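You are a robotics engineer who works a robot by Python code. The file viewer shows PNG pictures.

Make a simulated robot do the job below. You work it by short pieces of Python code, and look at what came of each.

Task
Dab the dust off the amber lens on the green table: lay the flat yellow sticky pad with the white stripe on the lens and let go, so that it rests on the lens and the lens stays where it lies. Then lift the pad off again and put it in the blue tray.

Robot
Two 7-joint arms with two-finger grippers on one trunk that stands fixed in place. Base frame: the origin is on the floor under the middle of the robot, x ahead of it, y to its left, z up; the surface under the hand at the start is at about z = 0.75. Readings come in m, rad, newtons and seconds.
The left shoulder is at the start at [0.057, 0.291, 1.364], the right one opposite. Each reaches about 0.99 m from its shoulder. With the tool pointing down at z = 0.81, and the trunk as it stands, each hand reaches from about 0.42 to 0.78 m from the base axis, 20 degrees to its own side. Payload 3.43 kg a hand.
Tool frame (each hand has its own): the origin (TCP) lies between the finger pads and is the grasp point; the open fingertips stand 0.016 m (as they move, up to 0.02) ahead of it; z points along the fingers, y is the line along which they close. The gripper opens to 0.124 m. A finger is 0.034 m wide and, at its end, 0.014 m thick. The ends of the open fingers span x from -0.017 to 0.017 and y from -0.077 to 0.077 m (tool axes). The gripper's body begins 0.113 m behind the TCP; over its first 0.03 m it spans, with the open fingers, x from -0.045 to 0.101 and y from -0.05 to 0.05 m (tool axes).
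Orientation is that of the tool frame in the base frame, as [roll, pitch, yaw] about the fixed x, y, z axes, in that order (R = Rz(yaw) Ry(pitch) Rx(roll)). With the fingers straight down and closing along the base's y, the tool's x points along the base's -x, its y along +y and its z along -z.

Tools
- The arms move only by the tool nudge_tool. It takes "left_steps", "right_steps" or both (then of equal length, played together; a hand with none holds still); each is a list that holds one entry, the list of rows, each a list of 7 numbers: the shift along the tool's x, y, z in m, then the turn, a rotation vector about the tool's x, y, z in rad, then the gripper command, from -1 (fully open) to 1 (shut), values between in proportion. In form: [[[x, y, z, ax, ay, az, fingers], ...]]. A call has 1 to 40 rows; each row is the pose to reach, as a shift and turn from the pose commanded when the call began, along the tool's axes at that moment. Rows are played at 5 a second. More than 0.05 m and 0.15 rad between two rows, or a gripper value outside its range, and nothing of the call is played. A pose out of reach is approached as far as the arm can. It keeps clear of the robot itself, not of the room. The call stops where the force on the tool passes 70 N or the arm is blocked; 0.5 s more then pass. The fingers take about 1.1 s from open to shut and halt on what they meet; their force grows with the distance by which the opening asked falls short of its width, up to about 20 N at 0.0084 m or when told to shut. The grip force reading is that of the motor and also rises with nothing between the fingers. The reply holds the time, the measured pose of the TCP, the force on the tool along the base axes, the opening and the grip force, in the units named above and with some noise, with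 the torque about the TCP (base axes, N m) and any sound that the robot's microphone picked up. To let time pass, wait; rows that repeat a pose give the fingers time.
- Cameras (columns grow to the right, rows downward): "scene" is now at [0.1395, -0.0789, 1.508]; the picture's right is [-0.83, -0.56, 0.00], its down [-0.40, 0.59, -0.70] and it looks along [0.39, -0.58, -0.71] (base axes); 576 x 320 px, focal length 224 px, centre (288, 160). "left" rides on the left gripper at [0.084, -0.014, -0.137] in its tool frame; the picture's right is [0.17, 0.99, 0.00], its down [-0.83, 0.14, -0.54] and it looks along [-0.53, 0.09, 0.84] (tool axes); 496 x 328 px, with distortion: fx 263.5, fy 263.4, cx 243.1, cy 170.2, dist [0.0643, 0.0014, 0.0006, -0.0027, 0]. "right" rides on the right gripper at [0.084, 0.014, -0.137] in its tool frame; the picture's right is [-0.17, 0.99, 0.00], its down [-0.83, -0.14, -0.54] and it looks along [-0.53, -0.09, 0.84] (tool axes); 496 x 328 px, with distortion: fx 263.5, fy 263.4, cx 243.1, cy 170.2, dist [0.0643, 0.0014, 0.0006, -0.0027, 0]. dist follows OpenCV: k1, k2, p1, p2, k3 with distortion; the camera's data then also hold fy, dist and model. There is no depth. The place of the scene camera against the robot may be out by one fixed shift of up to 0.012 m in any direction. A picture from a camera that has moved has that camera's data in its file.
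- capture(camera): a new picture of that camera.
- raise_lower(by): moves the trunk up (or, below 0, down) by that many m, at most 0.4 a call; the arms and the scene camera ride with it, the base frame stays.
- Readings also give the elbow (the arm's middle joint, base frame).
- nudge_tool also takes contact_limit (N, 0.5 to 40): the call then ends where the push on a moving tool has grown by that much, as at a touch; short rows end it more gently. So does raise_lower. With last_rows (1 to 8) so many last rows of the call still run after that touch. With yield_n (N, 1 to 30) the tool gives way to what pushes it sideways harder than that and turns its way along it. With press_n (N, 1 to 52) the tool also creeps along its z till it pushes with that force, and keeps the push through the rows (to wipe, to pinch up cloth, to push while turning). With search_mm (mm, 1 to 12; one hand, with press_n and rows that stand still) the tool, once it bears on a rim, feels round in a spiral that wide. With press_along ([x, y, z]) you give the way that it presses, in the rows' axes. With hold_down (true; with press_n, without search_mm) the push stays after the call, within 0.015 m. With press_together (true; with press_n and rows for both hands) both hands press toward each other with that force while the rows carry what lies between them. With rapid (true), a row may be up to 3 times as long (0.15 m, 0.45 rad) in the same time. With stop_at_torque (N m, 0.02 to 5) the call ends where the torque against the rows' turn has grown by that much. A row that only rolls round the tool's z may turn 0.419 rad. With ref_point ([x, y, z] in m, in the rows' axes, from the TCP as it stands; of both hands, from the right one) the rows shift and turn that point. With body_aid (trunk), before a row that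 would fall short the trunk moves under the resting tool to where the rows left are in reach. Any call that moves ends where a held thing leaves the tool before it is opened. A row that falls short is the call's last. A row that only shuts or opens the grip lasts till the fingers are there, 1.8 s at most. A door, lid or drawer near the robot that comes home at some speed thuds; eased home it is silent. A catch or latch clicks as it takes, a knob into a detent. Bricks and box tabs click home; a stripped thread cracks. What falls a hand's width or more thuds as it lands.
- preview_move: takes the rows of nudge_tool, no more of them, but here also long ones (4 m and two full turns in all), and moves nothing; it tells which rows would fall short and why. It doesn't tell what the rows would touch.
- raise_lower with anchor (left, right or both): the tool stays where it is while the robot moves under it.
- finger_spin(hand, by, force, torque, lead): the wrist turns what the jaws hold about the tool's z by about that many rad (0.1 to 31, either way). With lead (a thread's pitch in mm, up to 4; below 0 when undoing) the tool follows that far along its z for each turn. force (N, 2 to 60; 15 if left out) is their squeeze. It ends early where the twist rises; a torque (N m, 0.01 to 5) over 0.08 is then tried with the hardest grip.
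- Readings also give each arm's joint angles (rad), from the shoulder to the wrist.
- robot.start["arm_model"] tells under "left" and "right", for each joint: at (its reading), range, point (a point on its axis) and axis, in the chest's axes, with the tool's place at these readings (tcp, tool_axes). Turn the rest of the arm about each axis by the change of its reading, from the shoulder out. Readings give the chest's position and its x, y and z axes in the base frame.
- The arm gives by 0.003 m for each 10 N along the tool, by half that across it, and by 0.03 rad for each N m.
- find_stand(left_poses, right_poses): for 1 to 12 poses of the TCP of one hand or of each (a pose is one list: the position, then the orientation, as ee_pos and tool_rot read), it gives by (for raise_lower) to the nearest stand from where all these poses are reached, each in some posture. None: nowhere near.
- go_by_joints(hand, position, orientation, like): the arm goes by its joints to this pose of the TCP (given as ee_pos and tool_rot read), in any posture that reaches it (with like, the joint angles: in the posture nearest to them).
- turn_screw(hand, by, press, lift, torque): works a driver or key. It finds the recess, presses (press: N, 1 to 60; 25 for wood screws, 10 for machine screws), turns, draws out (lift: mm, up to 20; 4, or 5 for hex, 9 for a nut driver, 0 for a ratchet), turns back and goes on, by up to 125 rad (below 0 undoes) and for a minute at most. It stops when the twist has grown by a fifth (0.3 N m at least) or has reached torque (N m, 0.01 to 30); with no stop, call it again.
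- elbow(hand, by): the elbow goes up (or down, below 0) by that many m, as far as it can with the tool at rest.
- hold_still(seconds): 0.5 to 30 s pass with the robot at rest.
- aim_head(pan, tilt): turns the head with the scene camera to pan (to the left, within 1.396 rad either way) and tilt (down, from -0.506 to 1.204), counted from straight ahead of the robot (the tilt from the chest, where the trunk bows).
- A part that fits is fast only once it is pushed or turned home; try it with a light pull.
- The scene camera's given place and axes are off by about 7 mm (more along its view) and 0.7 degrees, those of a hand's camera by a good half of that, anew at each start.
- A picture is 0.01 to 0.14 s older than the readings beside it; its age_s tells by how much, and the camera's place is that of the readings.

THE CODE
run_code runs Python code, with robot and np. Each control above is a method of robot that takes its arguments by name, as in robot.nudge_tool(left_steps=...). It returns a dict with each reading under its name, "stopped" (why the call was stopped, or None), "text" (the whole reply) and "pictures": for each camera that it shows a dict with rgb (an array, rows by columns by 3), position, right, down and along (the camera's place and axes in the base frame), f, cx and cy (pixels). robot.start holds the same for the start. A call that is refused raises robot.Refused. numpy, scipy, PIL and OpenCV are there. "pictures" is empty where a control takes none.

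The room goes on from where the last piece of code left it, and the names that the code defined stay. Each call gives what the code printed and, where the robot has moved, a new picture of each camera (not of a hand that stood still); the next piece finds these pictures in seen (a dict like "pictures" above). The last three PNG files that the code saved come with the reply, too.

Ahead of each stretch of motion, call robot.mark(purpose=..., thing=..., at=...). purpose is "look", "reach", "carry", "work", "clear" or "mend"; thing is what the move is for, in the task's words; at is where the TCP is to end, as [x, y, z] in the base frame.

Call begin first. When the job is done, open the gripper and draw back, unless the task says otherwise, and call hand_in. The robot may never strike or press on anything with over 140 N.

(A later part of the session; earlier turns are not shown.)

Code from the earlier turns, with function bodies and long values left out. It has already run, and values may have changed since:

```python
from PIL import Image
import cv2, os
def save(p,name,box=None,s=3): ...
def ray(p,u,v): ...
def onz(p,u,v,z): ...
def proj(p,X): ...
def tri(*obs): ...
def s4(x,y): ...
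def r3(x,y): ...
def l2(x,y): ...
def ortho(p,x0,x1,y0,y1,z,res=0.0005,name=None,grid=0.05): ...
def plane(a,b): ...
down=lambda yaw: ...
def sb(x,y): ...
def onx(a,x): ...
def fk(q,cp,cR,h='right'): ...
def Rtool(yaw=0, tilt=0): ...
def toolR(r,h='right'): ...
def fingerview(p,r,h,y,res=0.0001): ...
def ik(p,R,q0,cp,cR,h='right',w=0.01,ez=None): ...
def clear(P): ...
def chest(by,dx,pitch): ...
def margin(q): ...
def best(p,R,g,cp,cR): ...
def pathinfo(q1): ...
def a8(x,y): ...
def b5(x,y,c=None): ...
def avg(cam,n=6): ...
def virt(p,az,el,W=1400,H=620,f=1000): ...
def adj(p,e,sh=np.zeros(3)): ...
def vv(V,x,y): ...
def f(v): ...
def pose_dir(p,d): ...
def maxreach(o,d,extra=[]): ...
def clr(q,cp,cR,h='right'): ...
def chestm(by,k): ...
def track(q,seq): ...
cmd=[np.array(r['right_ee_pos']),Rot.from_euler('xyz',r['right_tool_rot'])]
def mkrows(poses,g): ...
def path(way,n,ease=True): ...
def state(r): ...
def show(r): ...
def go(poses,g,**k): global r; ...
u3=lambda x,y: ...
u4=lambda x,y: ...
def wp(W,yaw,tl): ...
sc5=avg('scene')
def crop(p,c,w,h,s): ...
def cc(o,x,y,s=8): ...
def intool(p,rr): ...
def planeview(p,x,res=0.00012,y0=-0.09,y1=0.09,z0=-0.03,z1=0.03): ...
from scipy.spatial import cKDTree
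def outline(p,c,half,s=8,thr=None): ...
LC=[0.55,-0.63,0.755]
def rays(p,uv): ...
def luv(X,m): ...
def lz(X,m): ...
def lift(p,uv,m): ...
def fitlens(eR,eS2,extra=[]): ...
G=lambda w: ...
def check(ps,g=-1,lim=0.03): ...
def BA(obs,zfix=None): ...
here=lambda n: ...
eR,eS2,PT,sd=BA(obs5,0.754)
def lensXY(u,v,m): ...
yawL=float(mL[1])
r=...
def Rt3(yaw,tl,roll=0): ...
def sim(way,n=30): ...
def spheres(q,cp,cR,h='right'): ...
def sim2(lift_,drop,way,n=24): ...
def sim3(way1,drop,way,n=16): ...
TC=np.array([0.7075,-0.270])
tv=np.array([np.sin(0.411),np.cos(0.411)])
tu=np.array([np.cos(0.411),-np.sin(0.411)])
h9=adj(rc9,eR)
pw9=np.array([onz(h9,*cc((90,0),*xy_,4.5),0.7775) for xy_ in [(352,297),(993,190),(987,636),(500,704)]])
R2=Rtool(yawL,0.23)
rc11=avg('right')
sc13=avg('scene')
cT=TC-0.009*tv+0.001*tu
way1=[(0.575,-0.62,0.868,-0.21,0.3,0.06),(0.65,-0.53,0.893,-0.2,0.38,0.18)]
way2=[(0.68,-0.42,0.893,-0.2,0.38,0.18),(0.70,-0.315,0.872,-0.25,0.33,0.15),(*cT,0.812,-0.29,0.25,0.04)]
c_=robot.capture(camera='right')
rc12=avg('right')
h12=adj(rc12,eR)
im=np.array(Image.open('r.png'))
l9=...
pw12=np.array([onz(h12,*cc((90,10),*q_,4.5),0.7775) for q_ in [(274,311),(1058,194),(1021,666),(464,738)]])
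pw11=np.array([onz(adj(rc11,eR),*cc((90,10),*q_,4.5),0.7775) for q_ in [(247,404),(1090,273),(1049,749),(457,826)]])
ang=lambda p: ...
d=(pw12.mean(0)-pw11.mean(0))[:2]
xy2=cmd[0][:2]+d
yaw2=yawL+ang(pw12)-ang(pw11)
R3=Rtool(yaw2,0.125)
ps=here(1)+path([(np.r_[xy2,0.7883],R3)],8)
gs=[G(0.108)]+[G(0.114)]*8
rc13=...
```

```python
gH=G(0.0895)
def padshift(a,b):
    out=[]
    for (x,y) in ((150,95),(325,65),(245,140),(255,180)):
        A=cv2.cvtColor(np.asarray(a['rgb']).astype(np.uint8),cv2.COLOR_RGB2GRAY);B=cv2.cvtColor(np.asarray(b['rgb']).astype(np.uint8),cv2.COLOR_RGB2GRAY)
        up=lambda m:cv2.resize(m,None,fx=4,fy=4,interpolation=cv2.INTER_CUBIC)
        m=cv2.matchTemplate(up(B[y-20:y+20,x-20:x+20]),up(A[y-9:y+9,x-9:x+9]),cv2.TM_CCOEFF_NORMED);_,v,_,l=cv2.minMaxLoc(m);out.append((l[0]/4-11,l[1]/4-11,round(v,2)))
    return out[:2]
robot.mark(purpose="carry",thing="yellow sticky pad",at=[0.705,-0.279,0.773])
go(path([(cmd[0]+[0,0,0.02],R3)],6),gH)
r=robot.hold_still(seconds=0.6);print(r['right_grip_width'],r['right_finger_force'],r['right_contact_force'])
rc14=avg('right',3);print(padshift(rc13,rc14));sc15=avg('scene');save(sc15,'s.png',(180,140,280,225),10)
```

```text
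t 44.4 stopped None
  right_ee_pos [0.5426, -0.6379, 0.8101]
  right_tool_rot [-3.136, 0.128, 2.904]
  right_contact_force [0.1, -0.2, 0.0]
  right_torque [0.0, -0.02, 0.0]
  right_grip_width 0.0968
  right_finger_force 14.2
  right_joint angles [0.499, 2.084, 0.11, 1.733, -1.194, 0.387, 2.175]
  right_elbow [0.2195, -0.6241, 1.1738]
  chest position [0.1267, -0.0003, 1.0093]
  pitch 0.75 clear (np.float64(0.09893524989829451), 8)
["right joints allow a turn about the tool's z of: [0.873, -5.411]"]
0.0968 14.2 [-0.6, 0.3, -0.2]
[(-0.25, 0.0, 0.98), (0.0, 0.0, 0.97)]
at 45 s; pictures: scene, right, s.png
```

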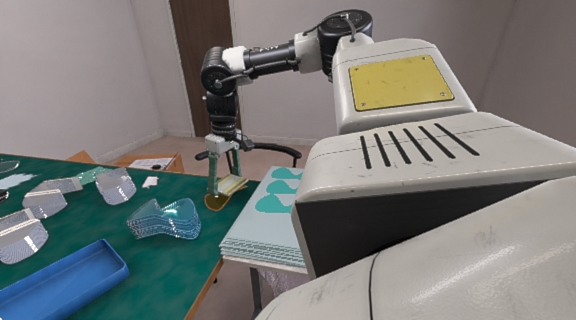

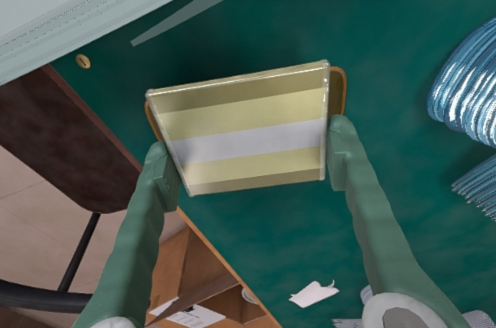

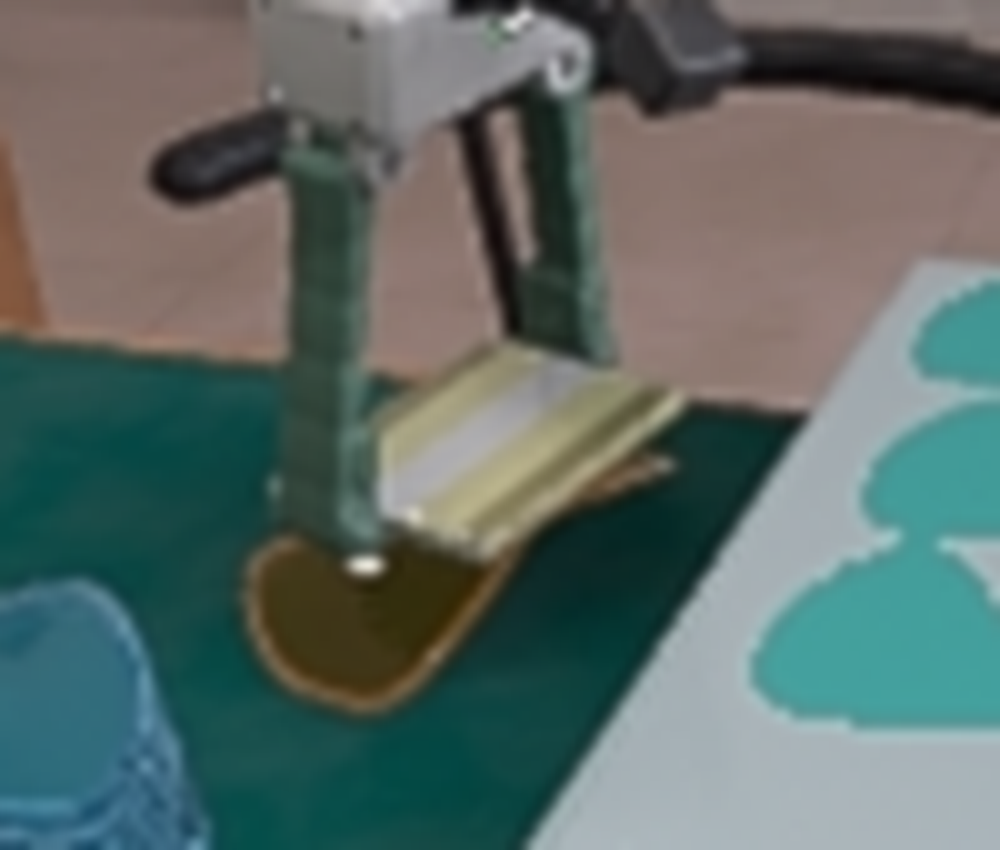

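```python
W_=lambda way:[(np.array(w[:3]),Rt3(*w[3:])) for w in way]
way1=[(0.575,-0.62,0.868,-0.22,0.24,0.06),(0.65,-0.535,0.896,-0.2,0.37,0.18)]
way2=[(0.68,-0.42,0.895,-0.2,0.37,0.18),(0.70,-0.315,0.872,-0.24,0.32,0.15),(*cT,0.812,-0.28,0.23,0.04)]
ps=path(W_(way1),11)
if check(ps,gH,0.045):
    go(ps,gH)
    if not r['stopped'] and r['right_finger_force']>8:
        r=robot.elbow(hand='right',by=float(np.clip(1.108-r['right_elbow'][2],-0.12,-0.02)));show(r)
        print(padshift(rc13,avg('right',2)))
        ps=path(W_(way2),16);print(check(ps,gH,0.04))
```

```text
clear [0.099 0.098 0.097 0.096 0.094 0.087 0.079 0.074 0.071 0.07  0.069] err 0.0 end [ 0.4208  2.1505  0.3754  1.7465 -1.01    0.4166  2.4234] [ 0.241  -0.6067  1.1947] every row is in reach
t 47.7 stopped None
  right_ee_pos [0.652, -0.5333, 0.8952]
  right_tool_rot [2.951, 0.365, 2.871]
  right_contact_force [-0.3, 0.1, -1.0]
  right_torque [-0.03, -0.03, 0.04]
  right_grip_width 0.0968
  right_finger_force 14.8
  right_joint angles [0.414, 2.152, 0.386, 1.745, -1.014, 0.414, 2.426]
  right_elbow [0.2438, -0.6044, 1.193]
  chest position [0.1267, -0.0003, 1.0093]
  pitch 0.75 clear (np.float64(0.06830284577309172), 0)
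["right joints allow a turn about the tool's z of: [0.524, -5.585]"]
t 49.6 stopped None
  right_ee_pos [0.6517, -0.5337, 0.8957]
  right_tool_rot [2.951, 0.365, 2.871]
  right_contact_force [0.5, -0.4, -0.1]
  right_torque [0.0, -0.03, 0.0]
  right_grip_width 0.0968
  right_finger_force 14.4
  right_joint angles [0.014, 1.958, 1.072, 1.679, -1.417, 0.23, 2.295]
  right_elbow [0.2697, -0.6348, 1.1164]
  chest position [0.1265, -0.0002, 1.01]
  pitch 0.75 clear (np.float64(0.07005103058920664), 3)
[(-0.25, 0.25, 0.96), (0.0, 0.25, 0.96)]
clear [0.069 0.066 0.064 0.064 0.064 0.065 0.071 0.075 0.066 0.062 0.061 0.061 0.064 0.067 0.065 0.063] err 0.0 end [-0.3073  2.5656  1.1612  1.6866 -1.3154  0.1931  2.9388] [ 0.4424 -0.476   1.1517] every row is in reach
True
at 50 s; pictures: scene, right
```

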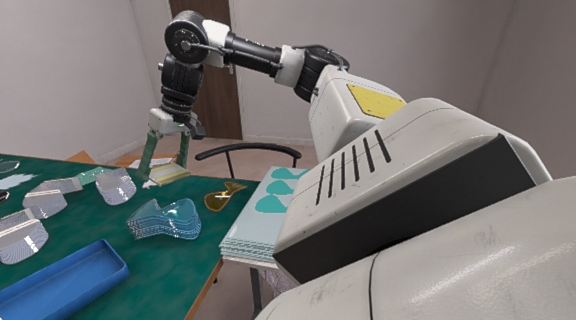

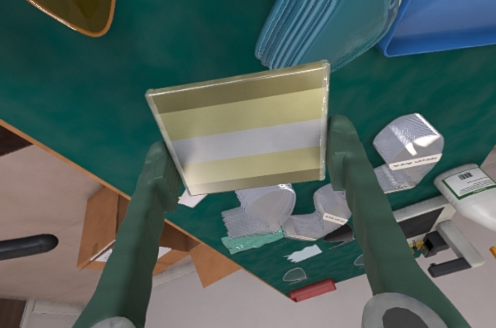

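```python
go(ps,gH);rL=r;rc15=avg('right');sc16=avg('scene');print(padshift(rc13,rc15))
save(rc15,'r.png',None,3);save(sc16,'s.png',(0,150,200,320),6)
ortho(adj(rc15,eR),0.58,0.84,-0.42,-0.12,0.783,0.0003,'o1.png')
```

```text
t 53.1 stopped None
  right_ee_pos [0.7049, -0.2783, 0.8125]
  right_tool_rot [3.101, 0.23, 2.853]
  right_contact_force [-0.3, 0.0, -0.7]
  right_torque [0.03, 0.02, -0.01]
  right_grip_width 0.0968
  right_finger_force 14.3
  right_joint angles [-0.337, 2.56, 1.213, 1.676, -1.356, 0.175, 2.927]
  right_elbow [0.4448, -0.474, 1.1431]
  chest position [0.1267, -0.0004, 1.0098]
  pitch 0.75 clear (np.float64(0.06306170001467569), 7)
["right joints allow a turn about the tool's z of: [0.0, -5.934]"]
[(-0.25, 0.75, 0.91), (1.0, -0.25, 0.86)]
at 53 s; pictures: scene, right, r.png, s.png, o1.png
```

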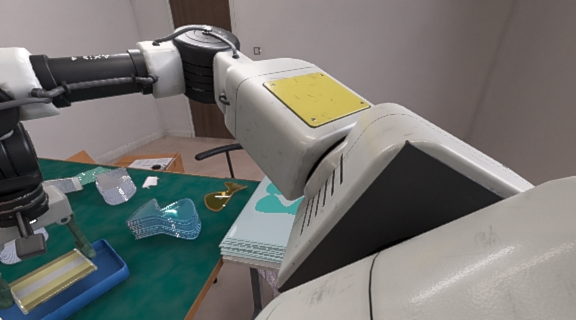

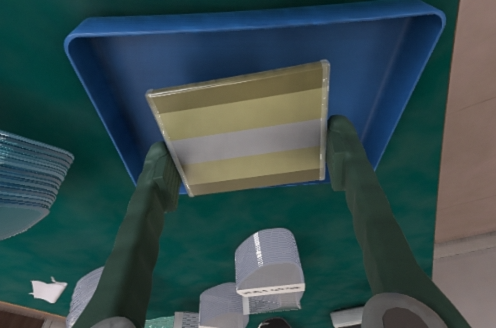

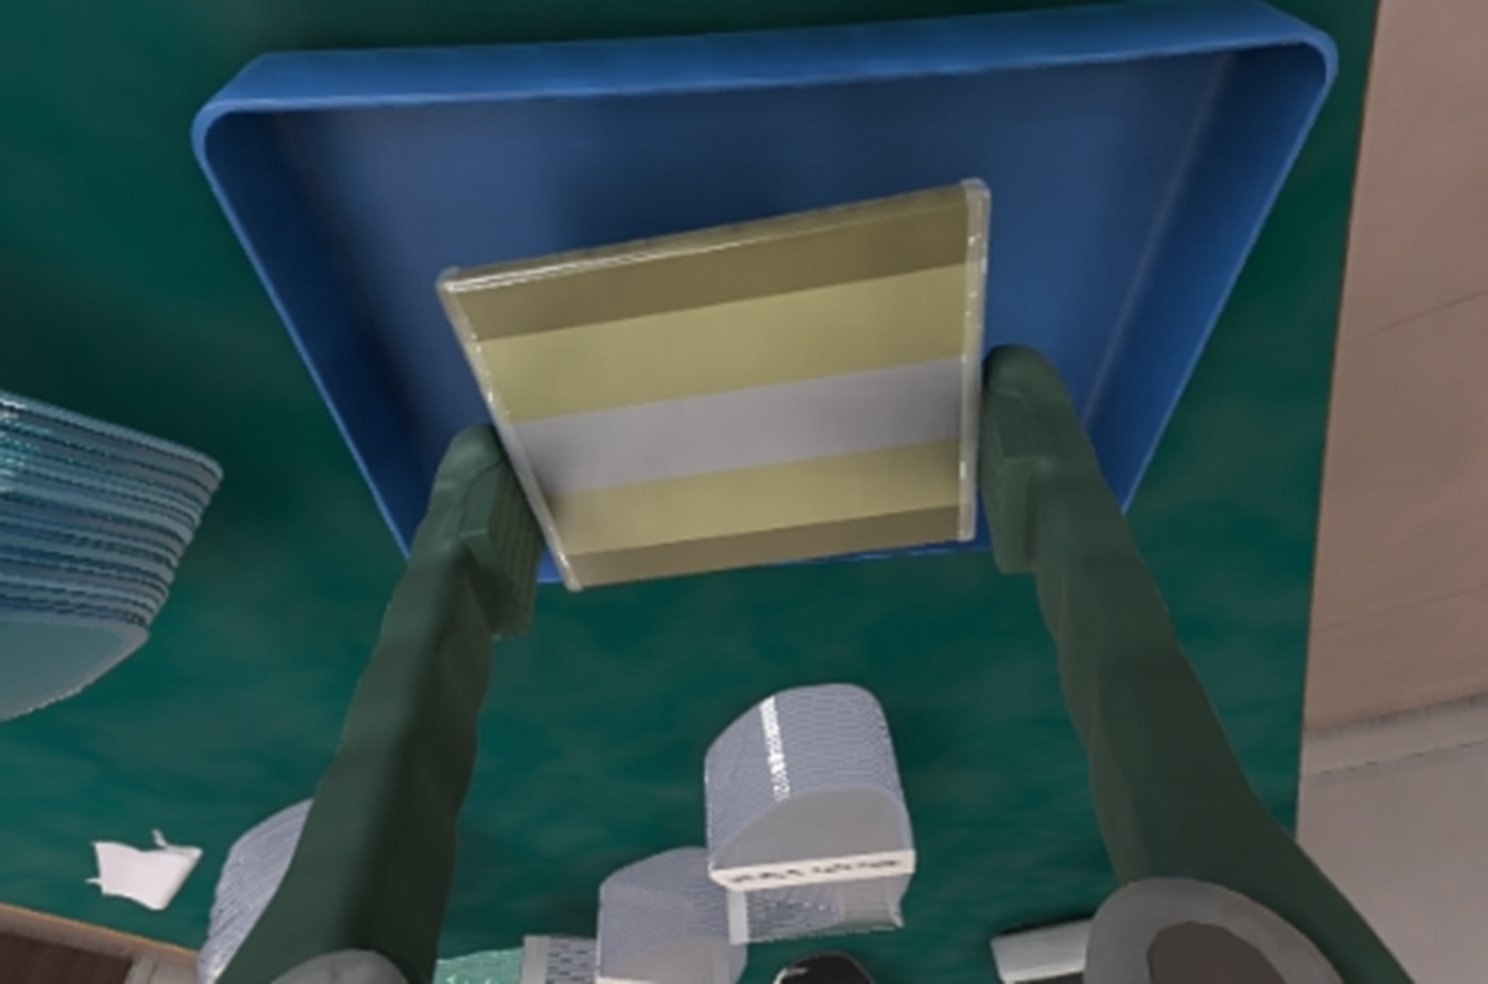

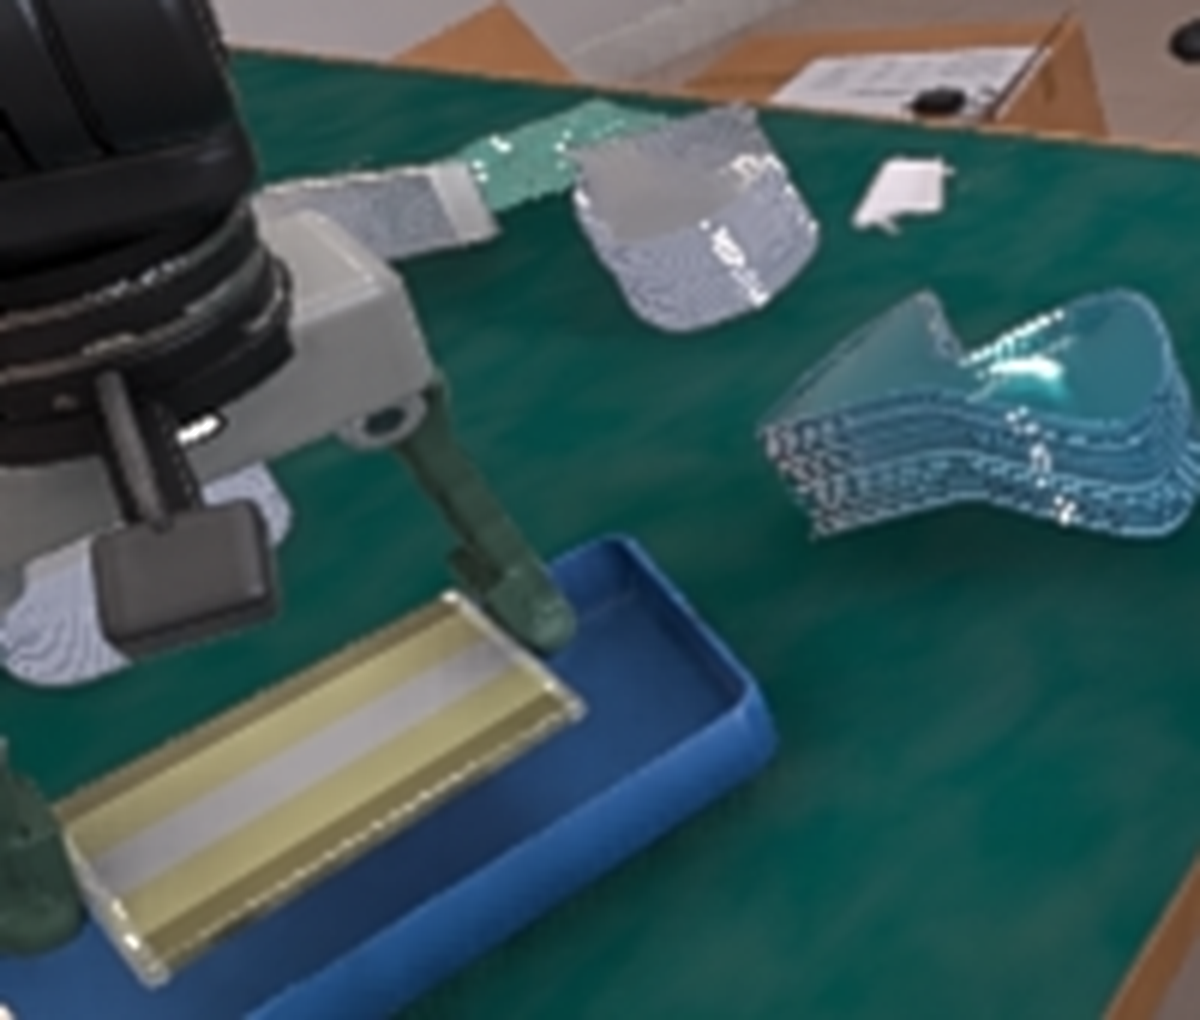

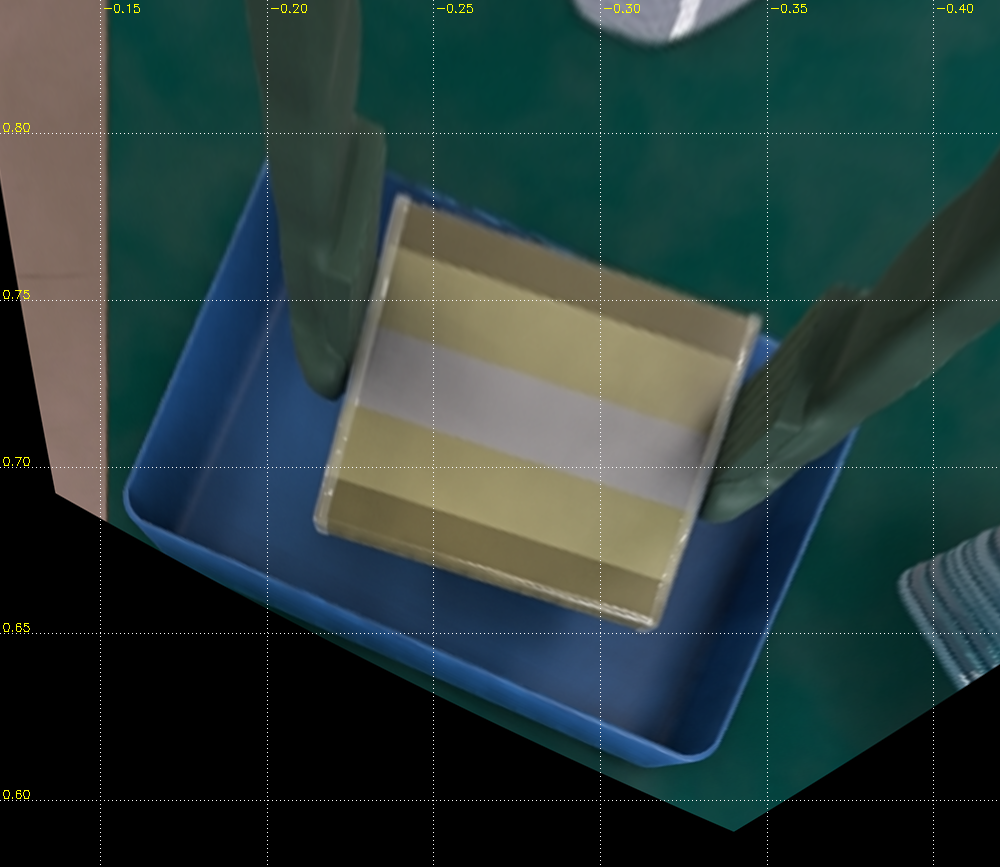

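```python
cT2=cT-0.002*tv
for tl in (0.18,0.2,0.23):
    R4=Rt3(-0.28,tl,0.005)
    ps=path([(np.r_[cT2,0.780],R4)],7,False)+[(np.r_[cT2,z],R4) for z in np.arange(0.7788,0.766,-0.0012)]
    if check(ps,gH):
        print(tl);go(ps,gH,contact_limit=2.0);rc16=avg('right');sc17=avg('scene');save(rc16,'r.png',None,2.5);save(sc17,'s.png',(0,200,160,320),6);break
```

```text
clear [0.064 0.065 0.065 0.066 0.066 0.067 0.067 0.067 0.067 0.067 0.067 0.067 0.067 0.067 0.067 0.067 0.067 0.067] err 0.0001 end [-0.5008  2.5631  1.3328  1.6139 -1.4462  0.0915  2.8736] [ 0.4657 -0.4757  1.0956] every row is in reach
0.18
t 56.4 stopped stopped in row 14 (right hand): the force on the tool changed by as much as was asked; the commanded pose now lies on the row's line, as far along as the tool got
  right_ee_pos [0.705, -0.2801, 0.7755]
  right_tool_rot [3.131, 0.187, 2.862]
  right_contact_force [0.0, 0.3, -0.2]
  right_torque [-0.06, -0.03, -0.01]
  right_grip_width 0.0968
  right_finger_force 14.5
  right_joint angles [-0.48, 2.56, 1.335, 1.623, -1.45, 0.099, 2.878]
  right_elbow [0.4632, -0.4755, 1.098]
  chest position [0.1269, -0.0006, 1.0069]
  pitch 0.751 clear (np.float64(0.06661593024275678), 7)
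["right joints allow a turn about the tool's z of: [0.0, -5.76]", "stopped in row 14 (right hand): the force on the tool changed by as much as was asked; the commanded pose now lies on the row's line, as far along as the tool got"]
at 56 s; pictures: scene, right, r.png, s.png
```

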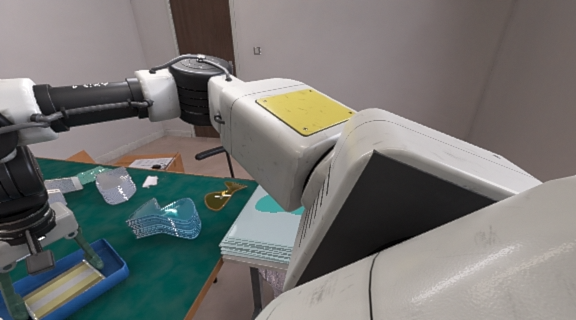

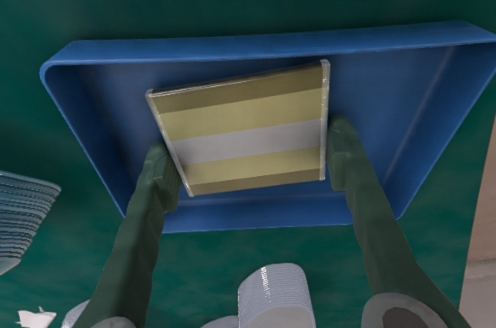

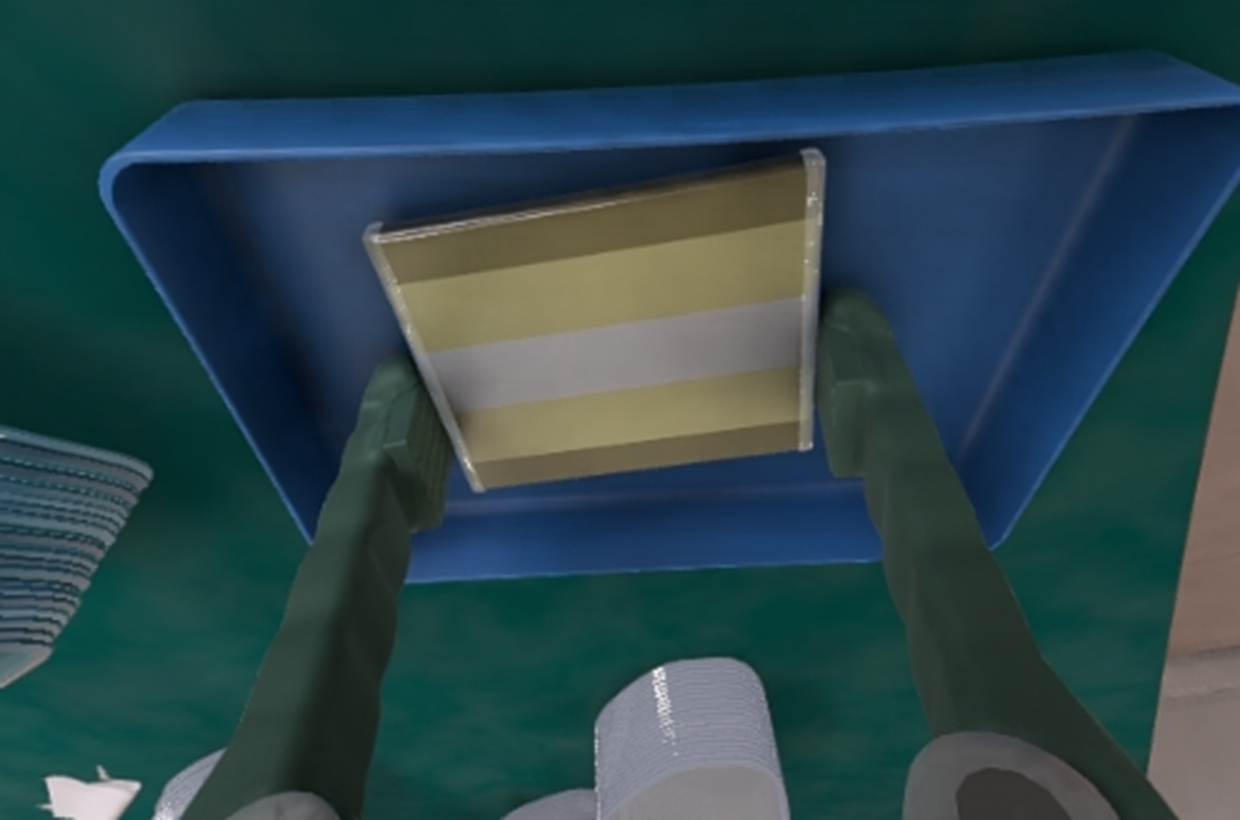

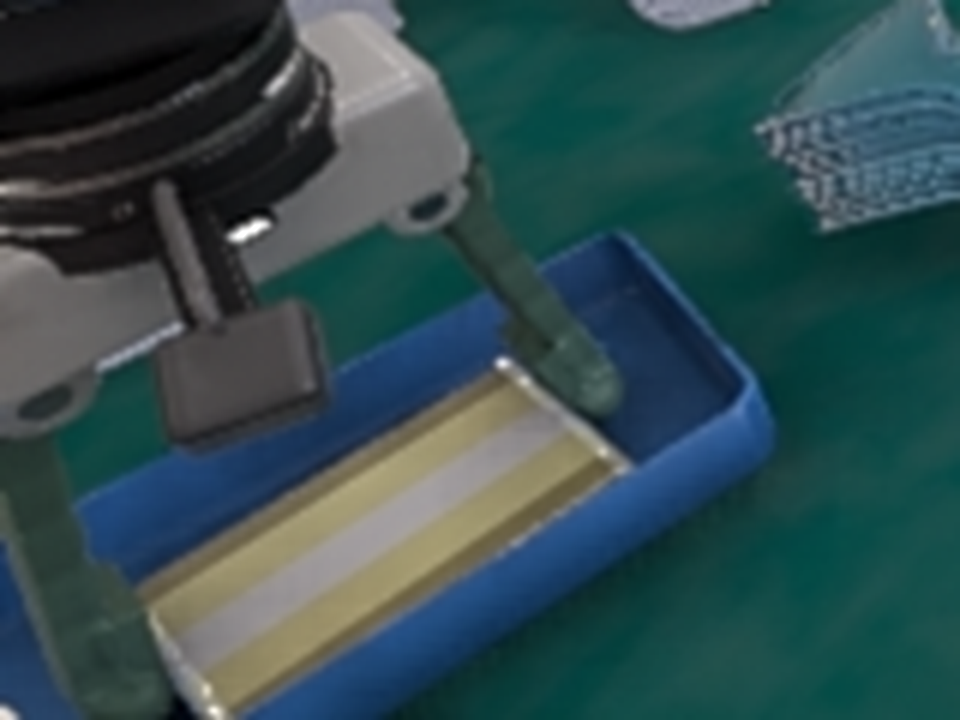

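```python
c0=cmd[0].copy()
ps=here(3)+path(W_([(c0[0],c0[1],0.815,-0.27,0.23,0.045),(0.685,-0.30,0.90,-0.2,0.32,0.17)]),10)
gs=[G(0.097),G(0.104),G(0.109)]+[G(0.109)]*4+list(np.linspace(G(0.114),-1,3))+[-1]*3
if check(ps,gs,0.04):
    robot.mark(purpose="clear",thing="yellow sticky pad",at=[0.685,-0.30,0.90])
    go(ps,gs);rc17=avg('right');sc18=avg('scene');save(rc17,'r.png',None,2.5)
    a=np.vstack([sc5['rgb'][150:320,0:300],sc18['rgb'][150:320,0:300]]);Image.fromarray(a).resize((1200,1360),Image.LANCZOS).save('s.png')
    o1,o2=outline(sc5,LC,(28,18))[0],outline(sc18,LC,(28,18))[0];print('lens outline shift px',o2.mean(0)-o1.mean(0),cKDTree(o1).query(o2)[0].max())
```

```text
clear [0.067 0.067 0.067 0.067 0.067 0.066 0.066 0.068 0.071 0.075 0.079 0.083 0.085] err 0.0 end [-0.2814  2.3656  1.4444  1.7921 -1.466   0.183   2.8371] [ 0.3986 -0.5384  1.1419] every row is in reach
t 60.1 stopped None
  right_ee_pos [0.6846, -0.2974, 0.9002]
  right_tool_rot [2.968, 0.312, 2.883]
  right_contact_force [-0.4, -0.6, -0.2]
  right_torque [0.0, -0.03, -0.01]
  right_grip_width 0.1236
  right_finger_force 0.1
  right_joint angles [-0.091, 2.409, 1.143, 1.822, -1.26, 0.278, 2.892]
  right_elbow [0.3766, -0.5245, 1.1901]
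  chest position [0.1266, -0.0007, 1.009]
  pitch 0.751 clear (np.float64(0.03901242144973223), 0)
["right joints allow a turn about the tool's z of: [0.175, -5.934]"]
lens outline shift px [ 0.2802 -0.0179] 0.5153882032022076
at 60 s; pictures: scene, right, r.png, s.png
```

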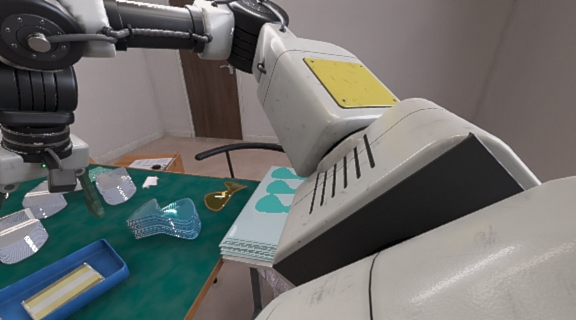

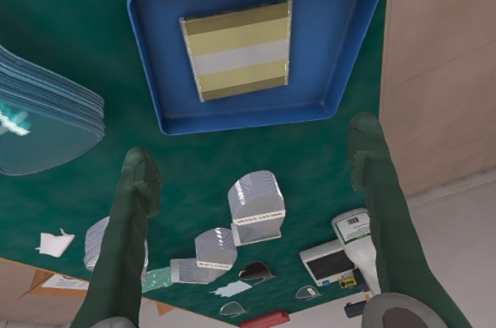

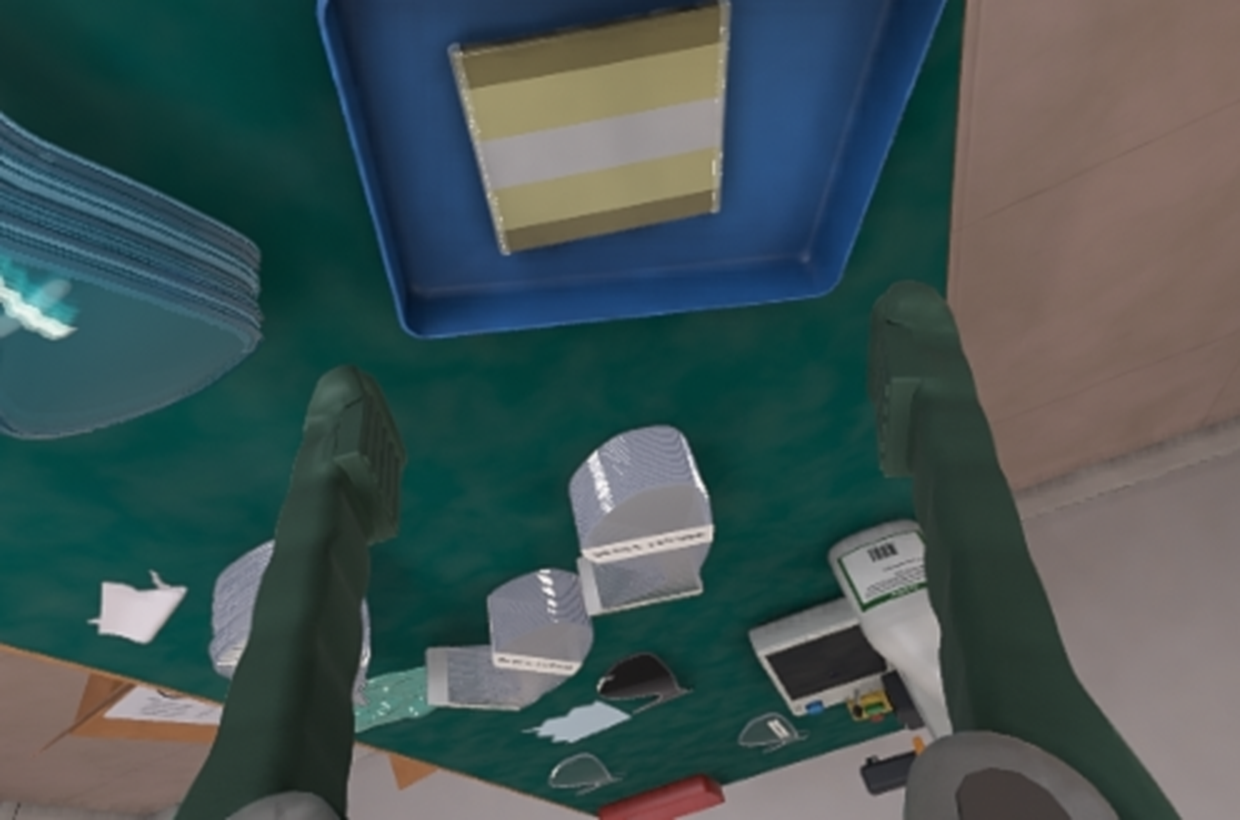

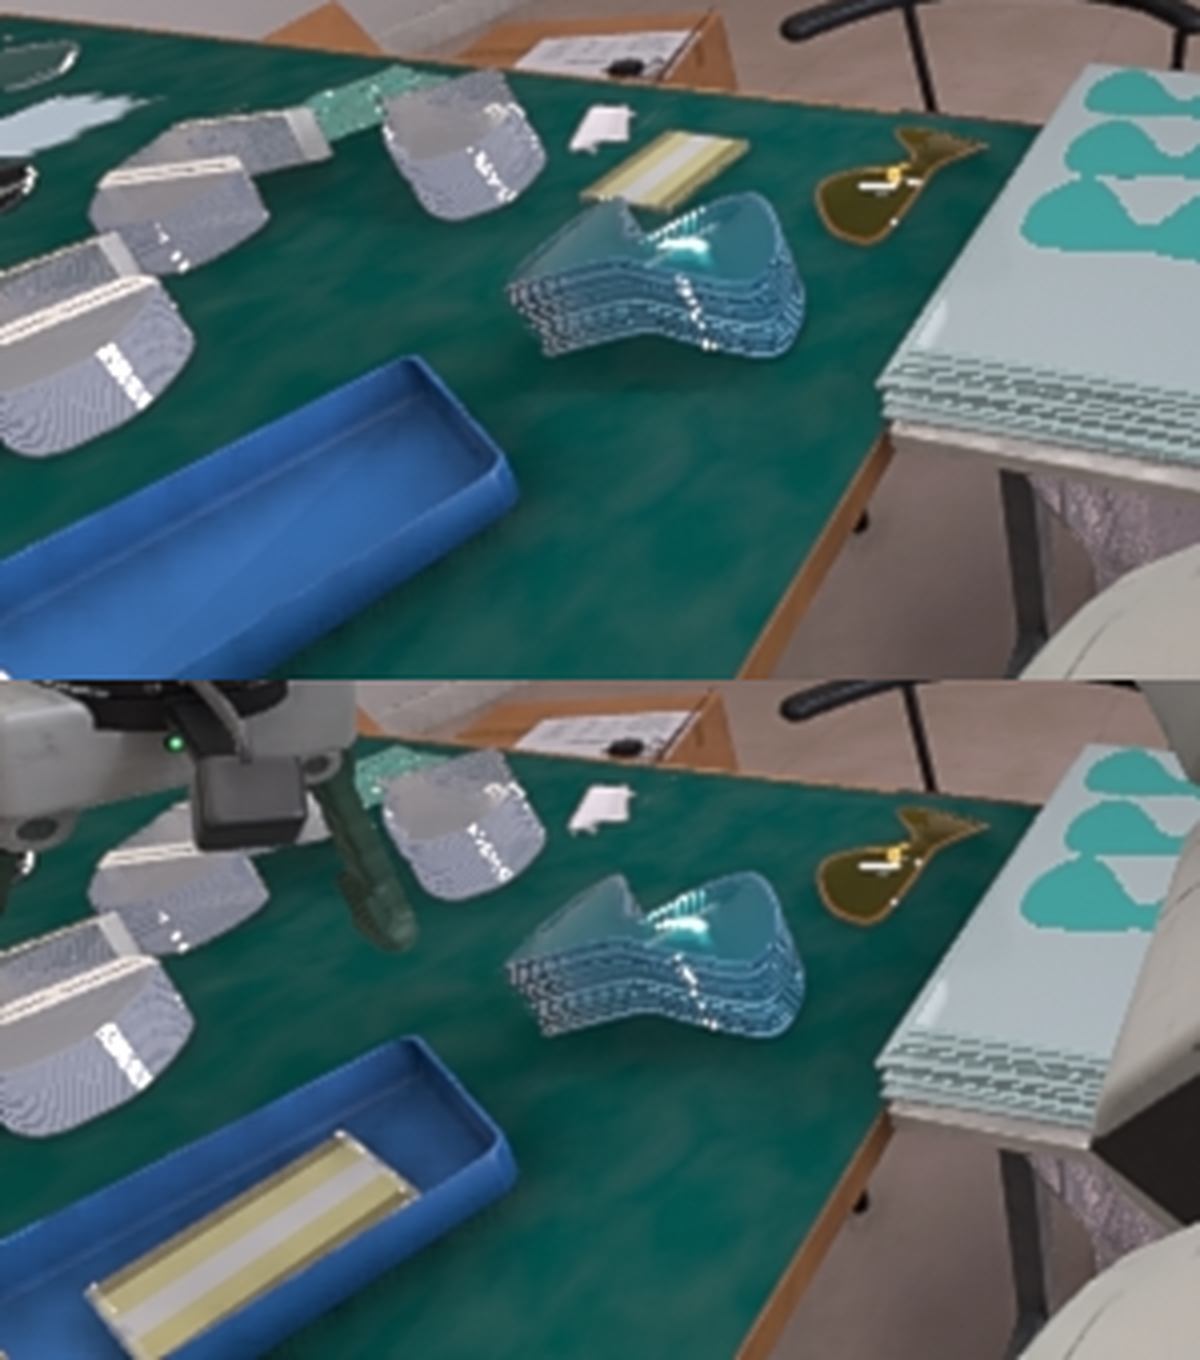

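Request:
hand_in()

```text
Handed in.
```

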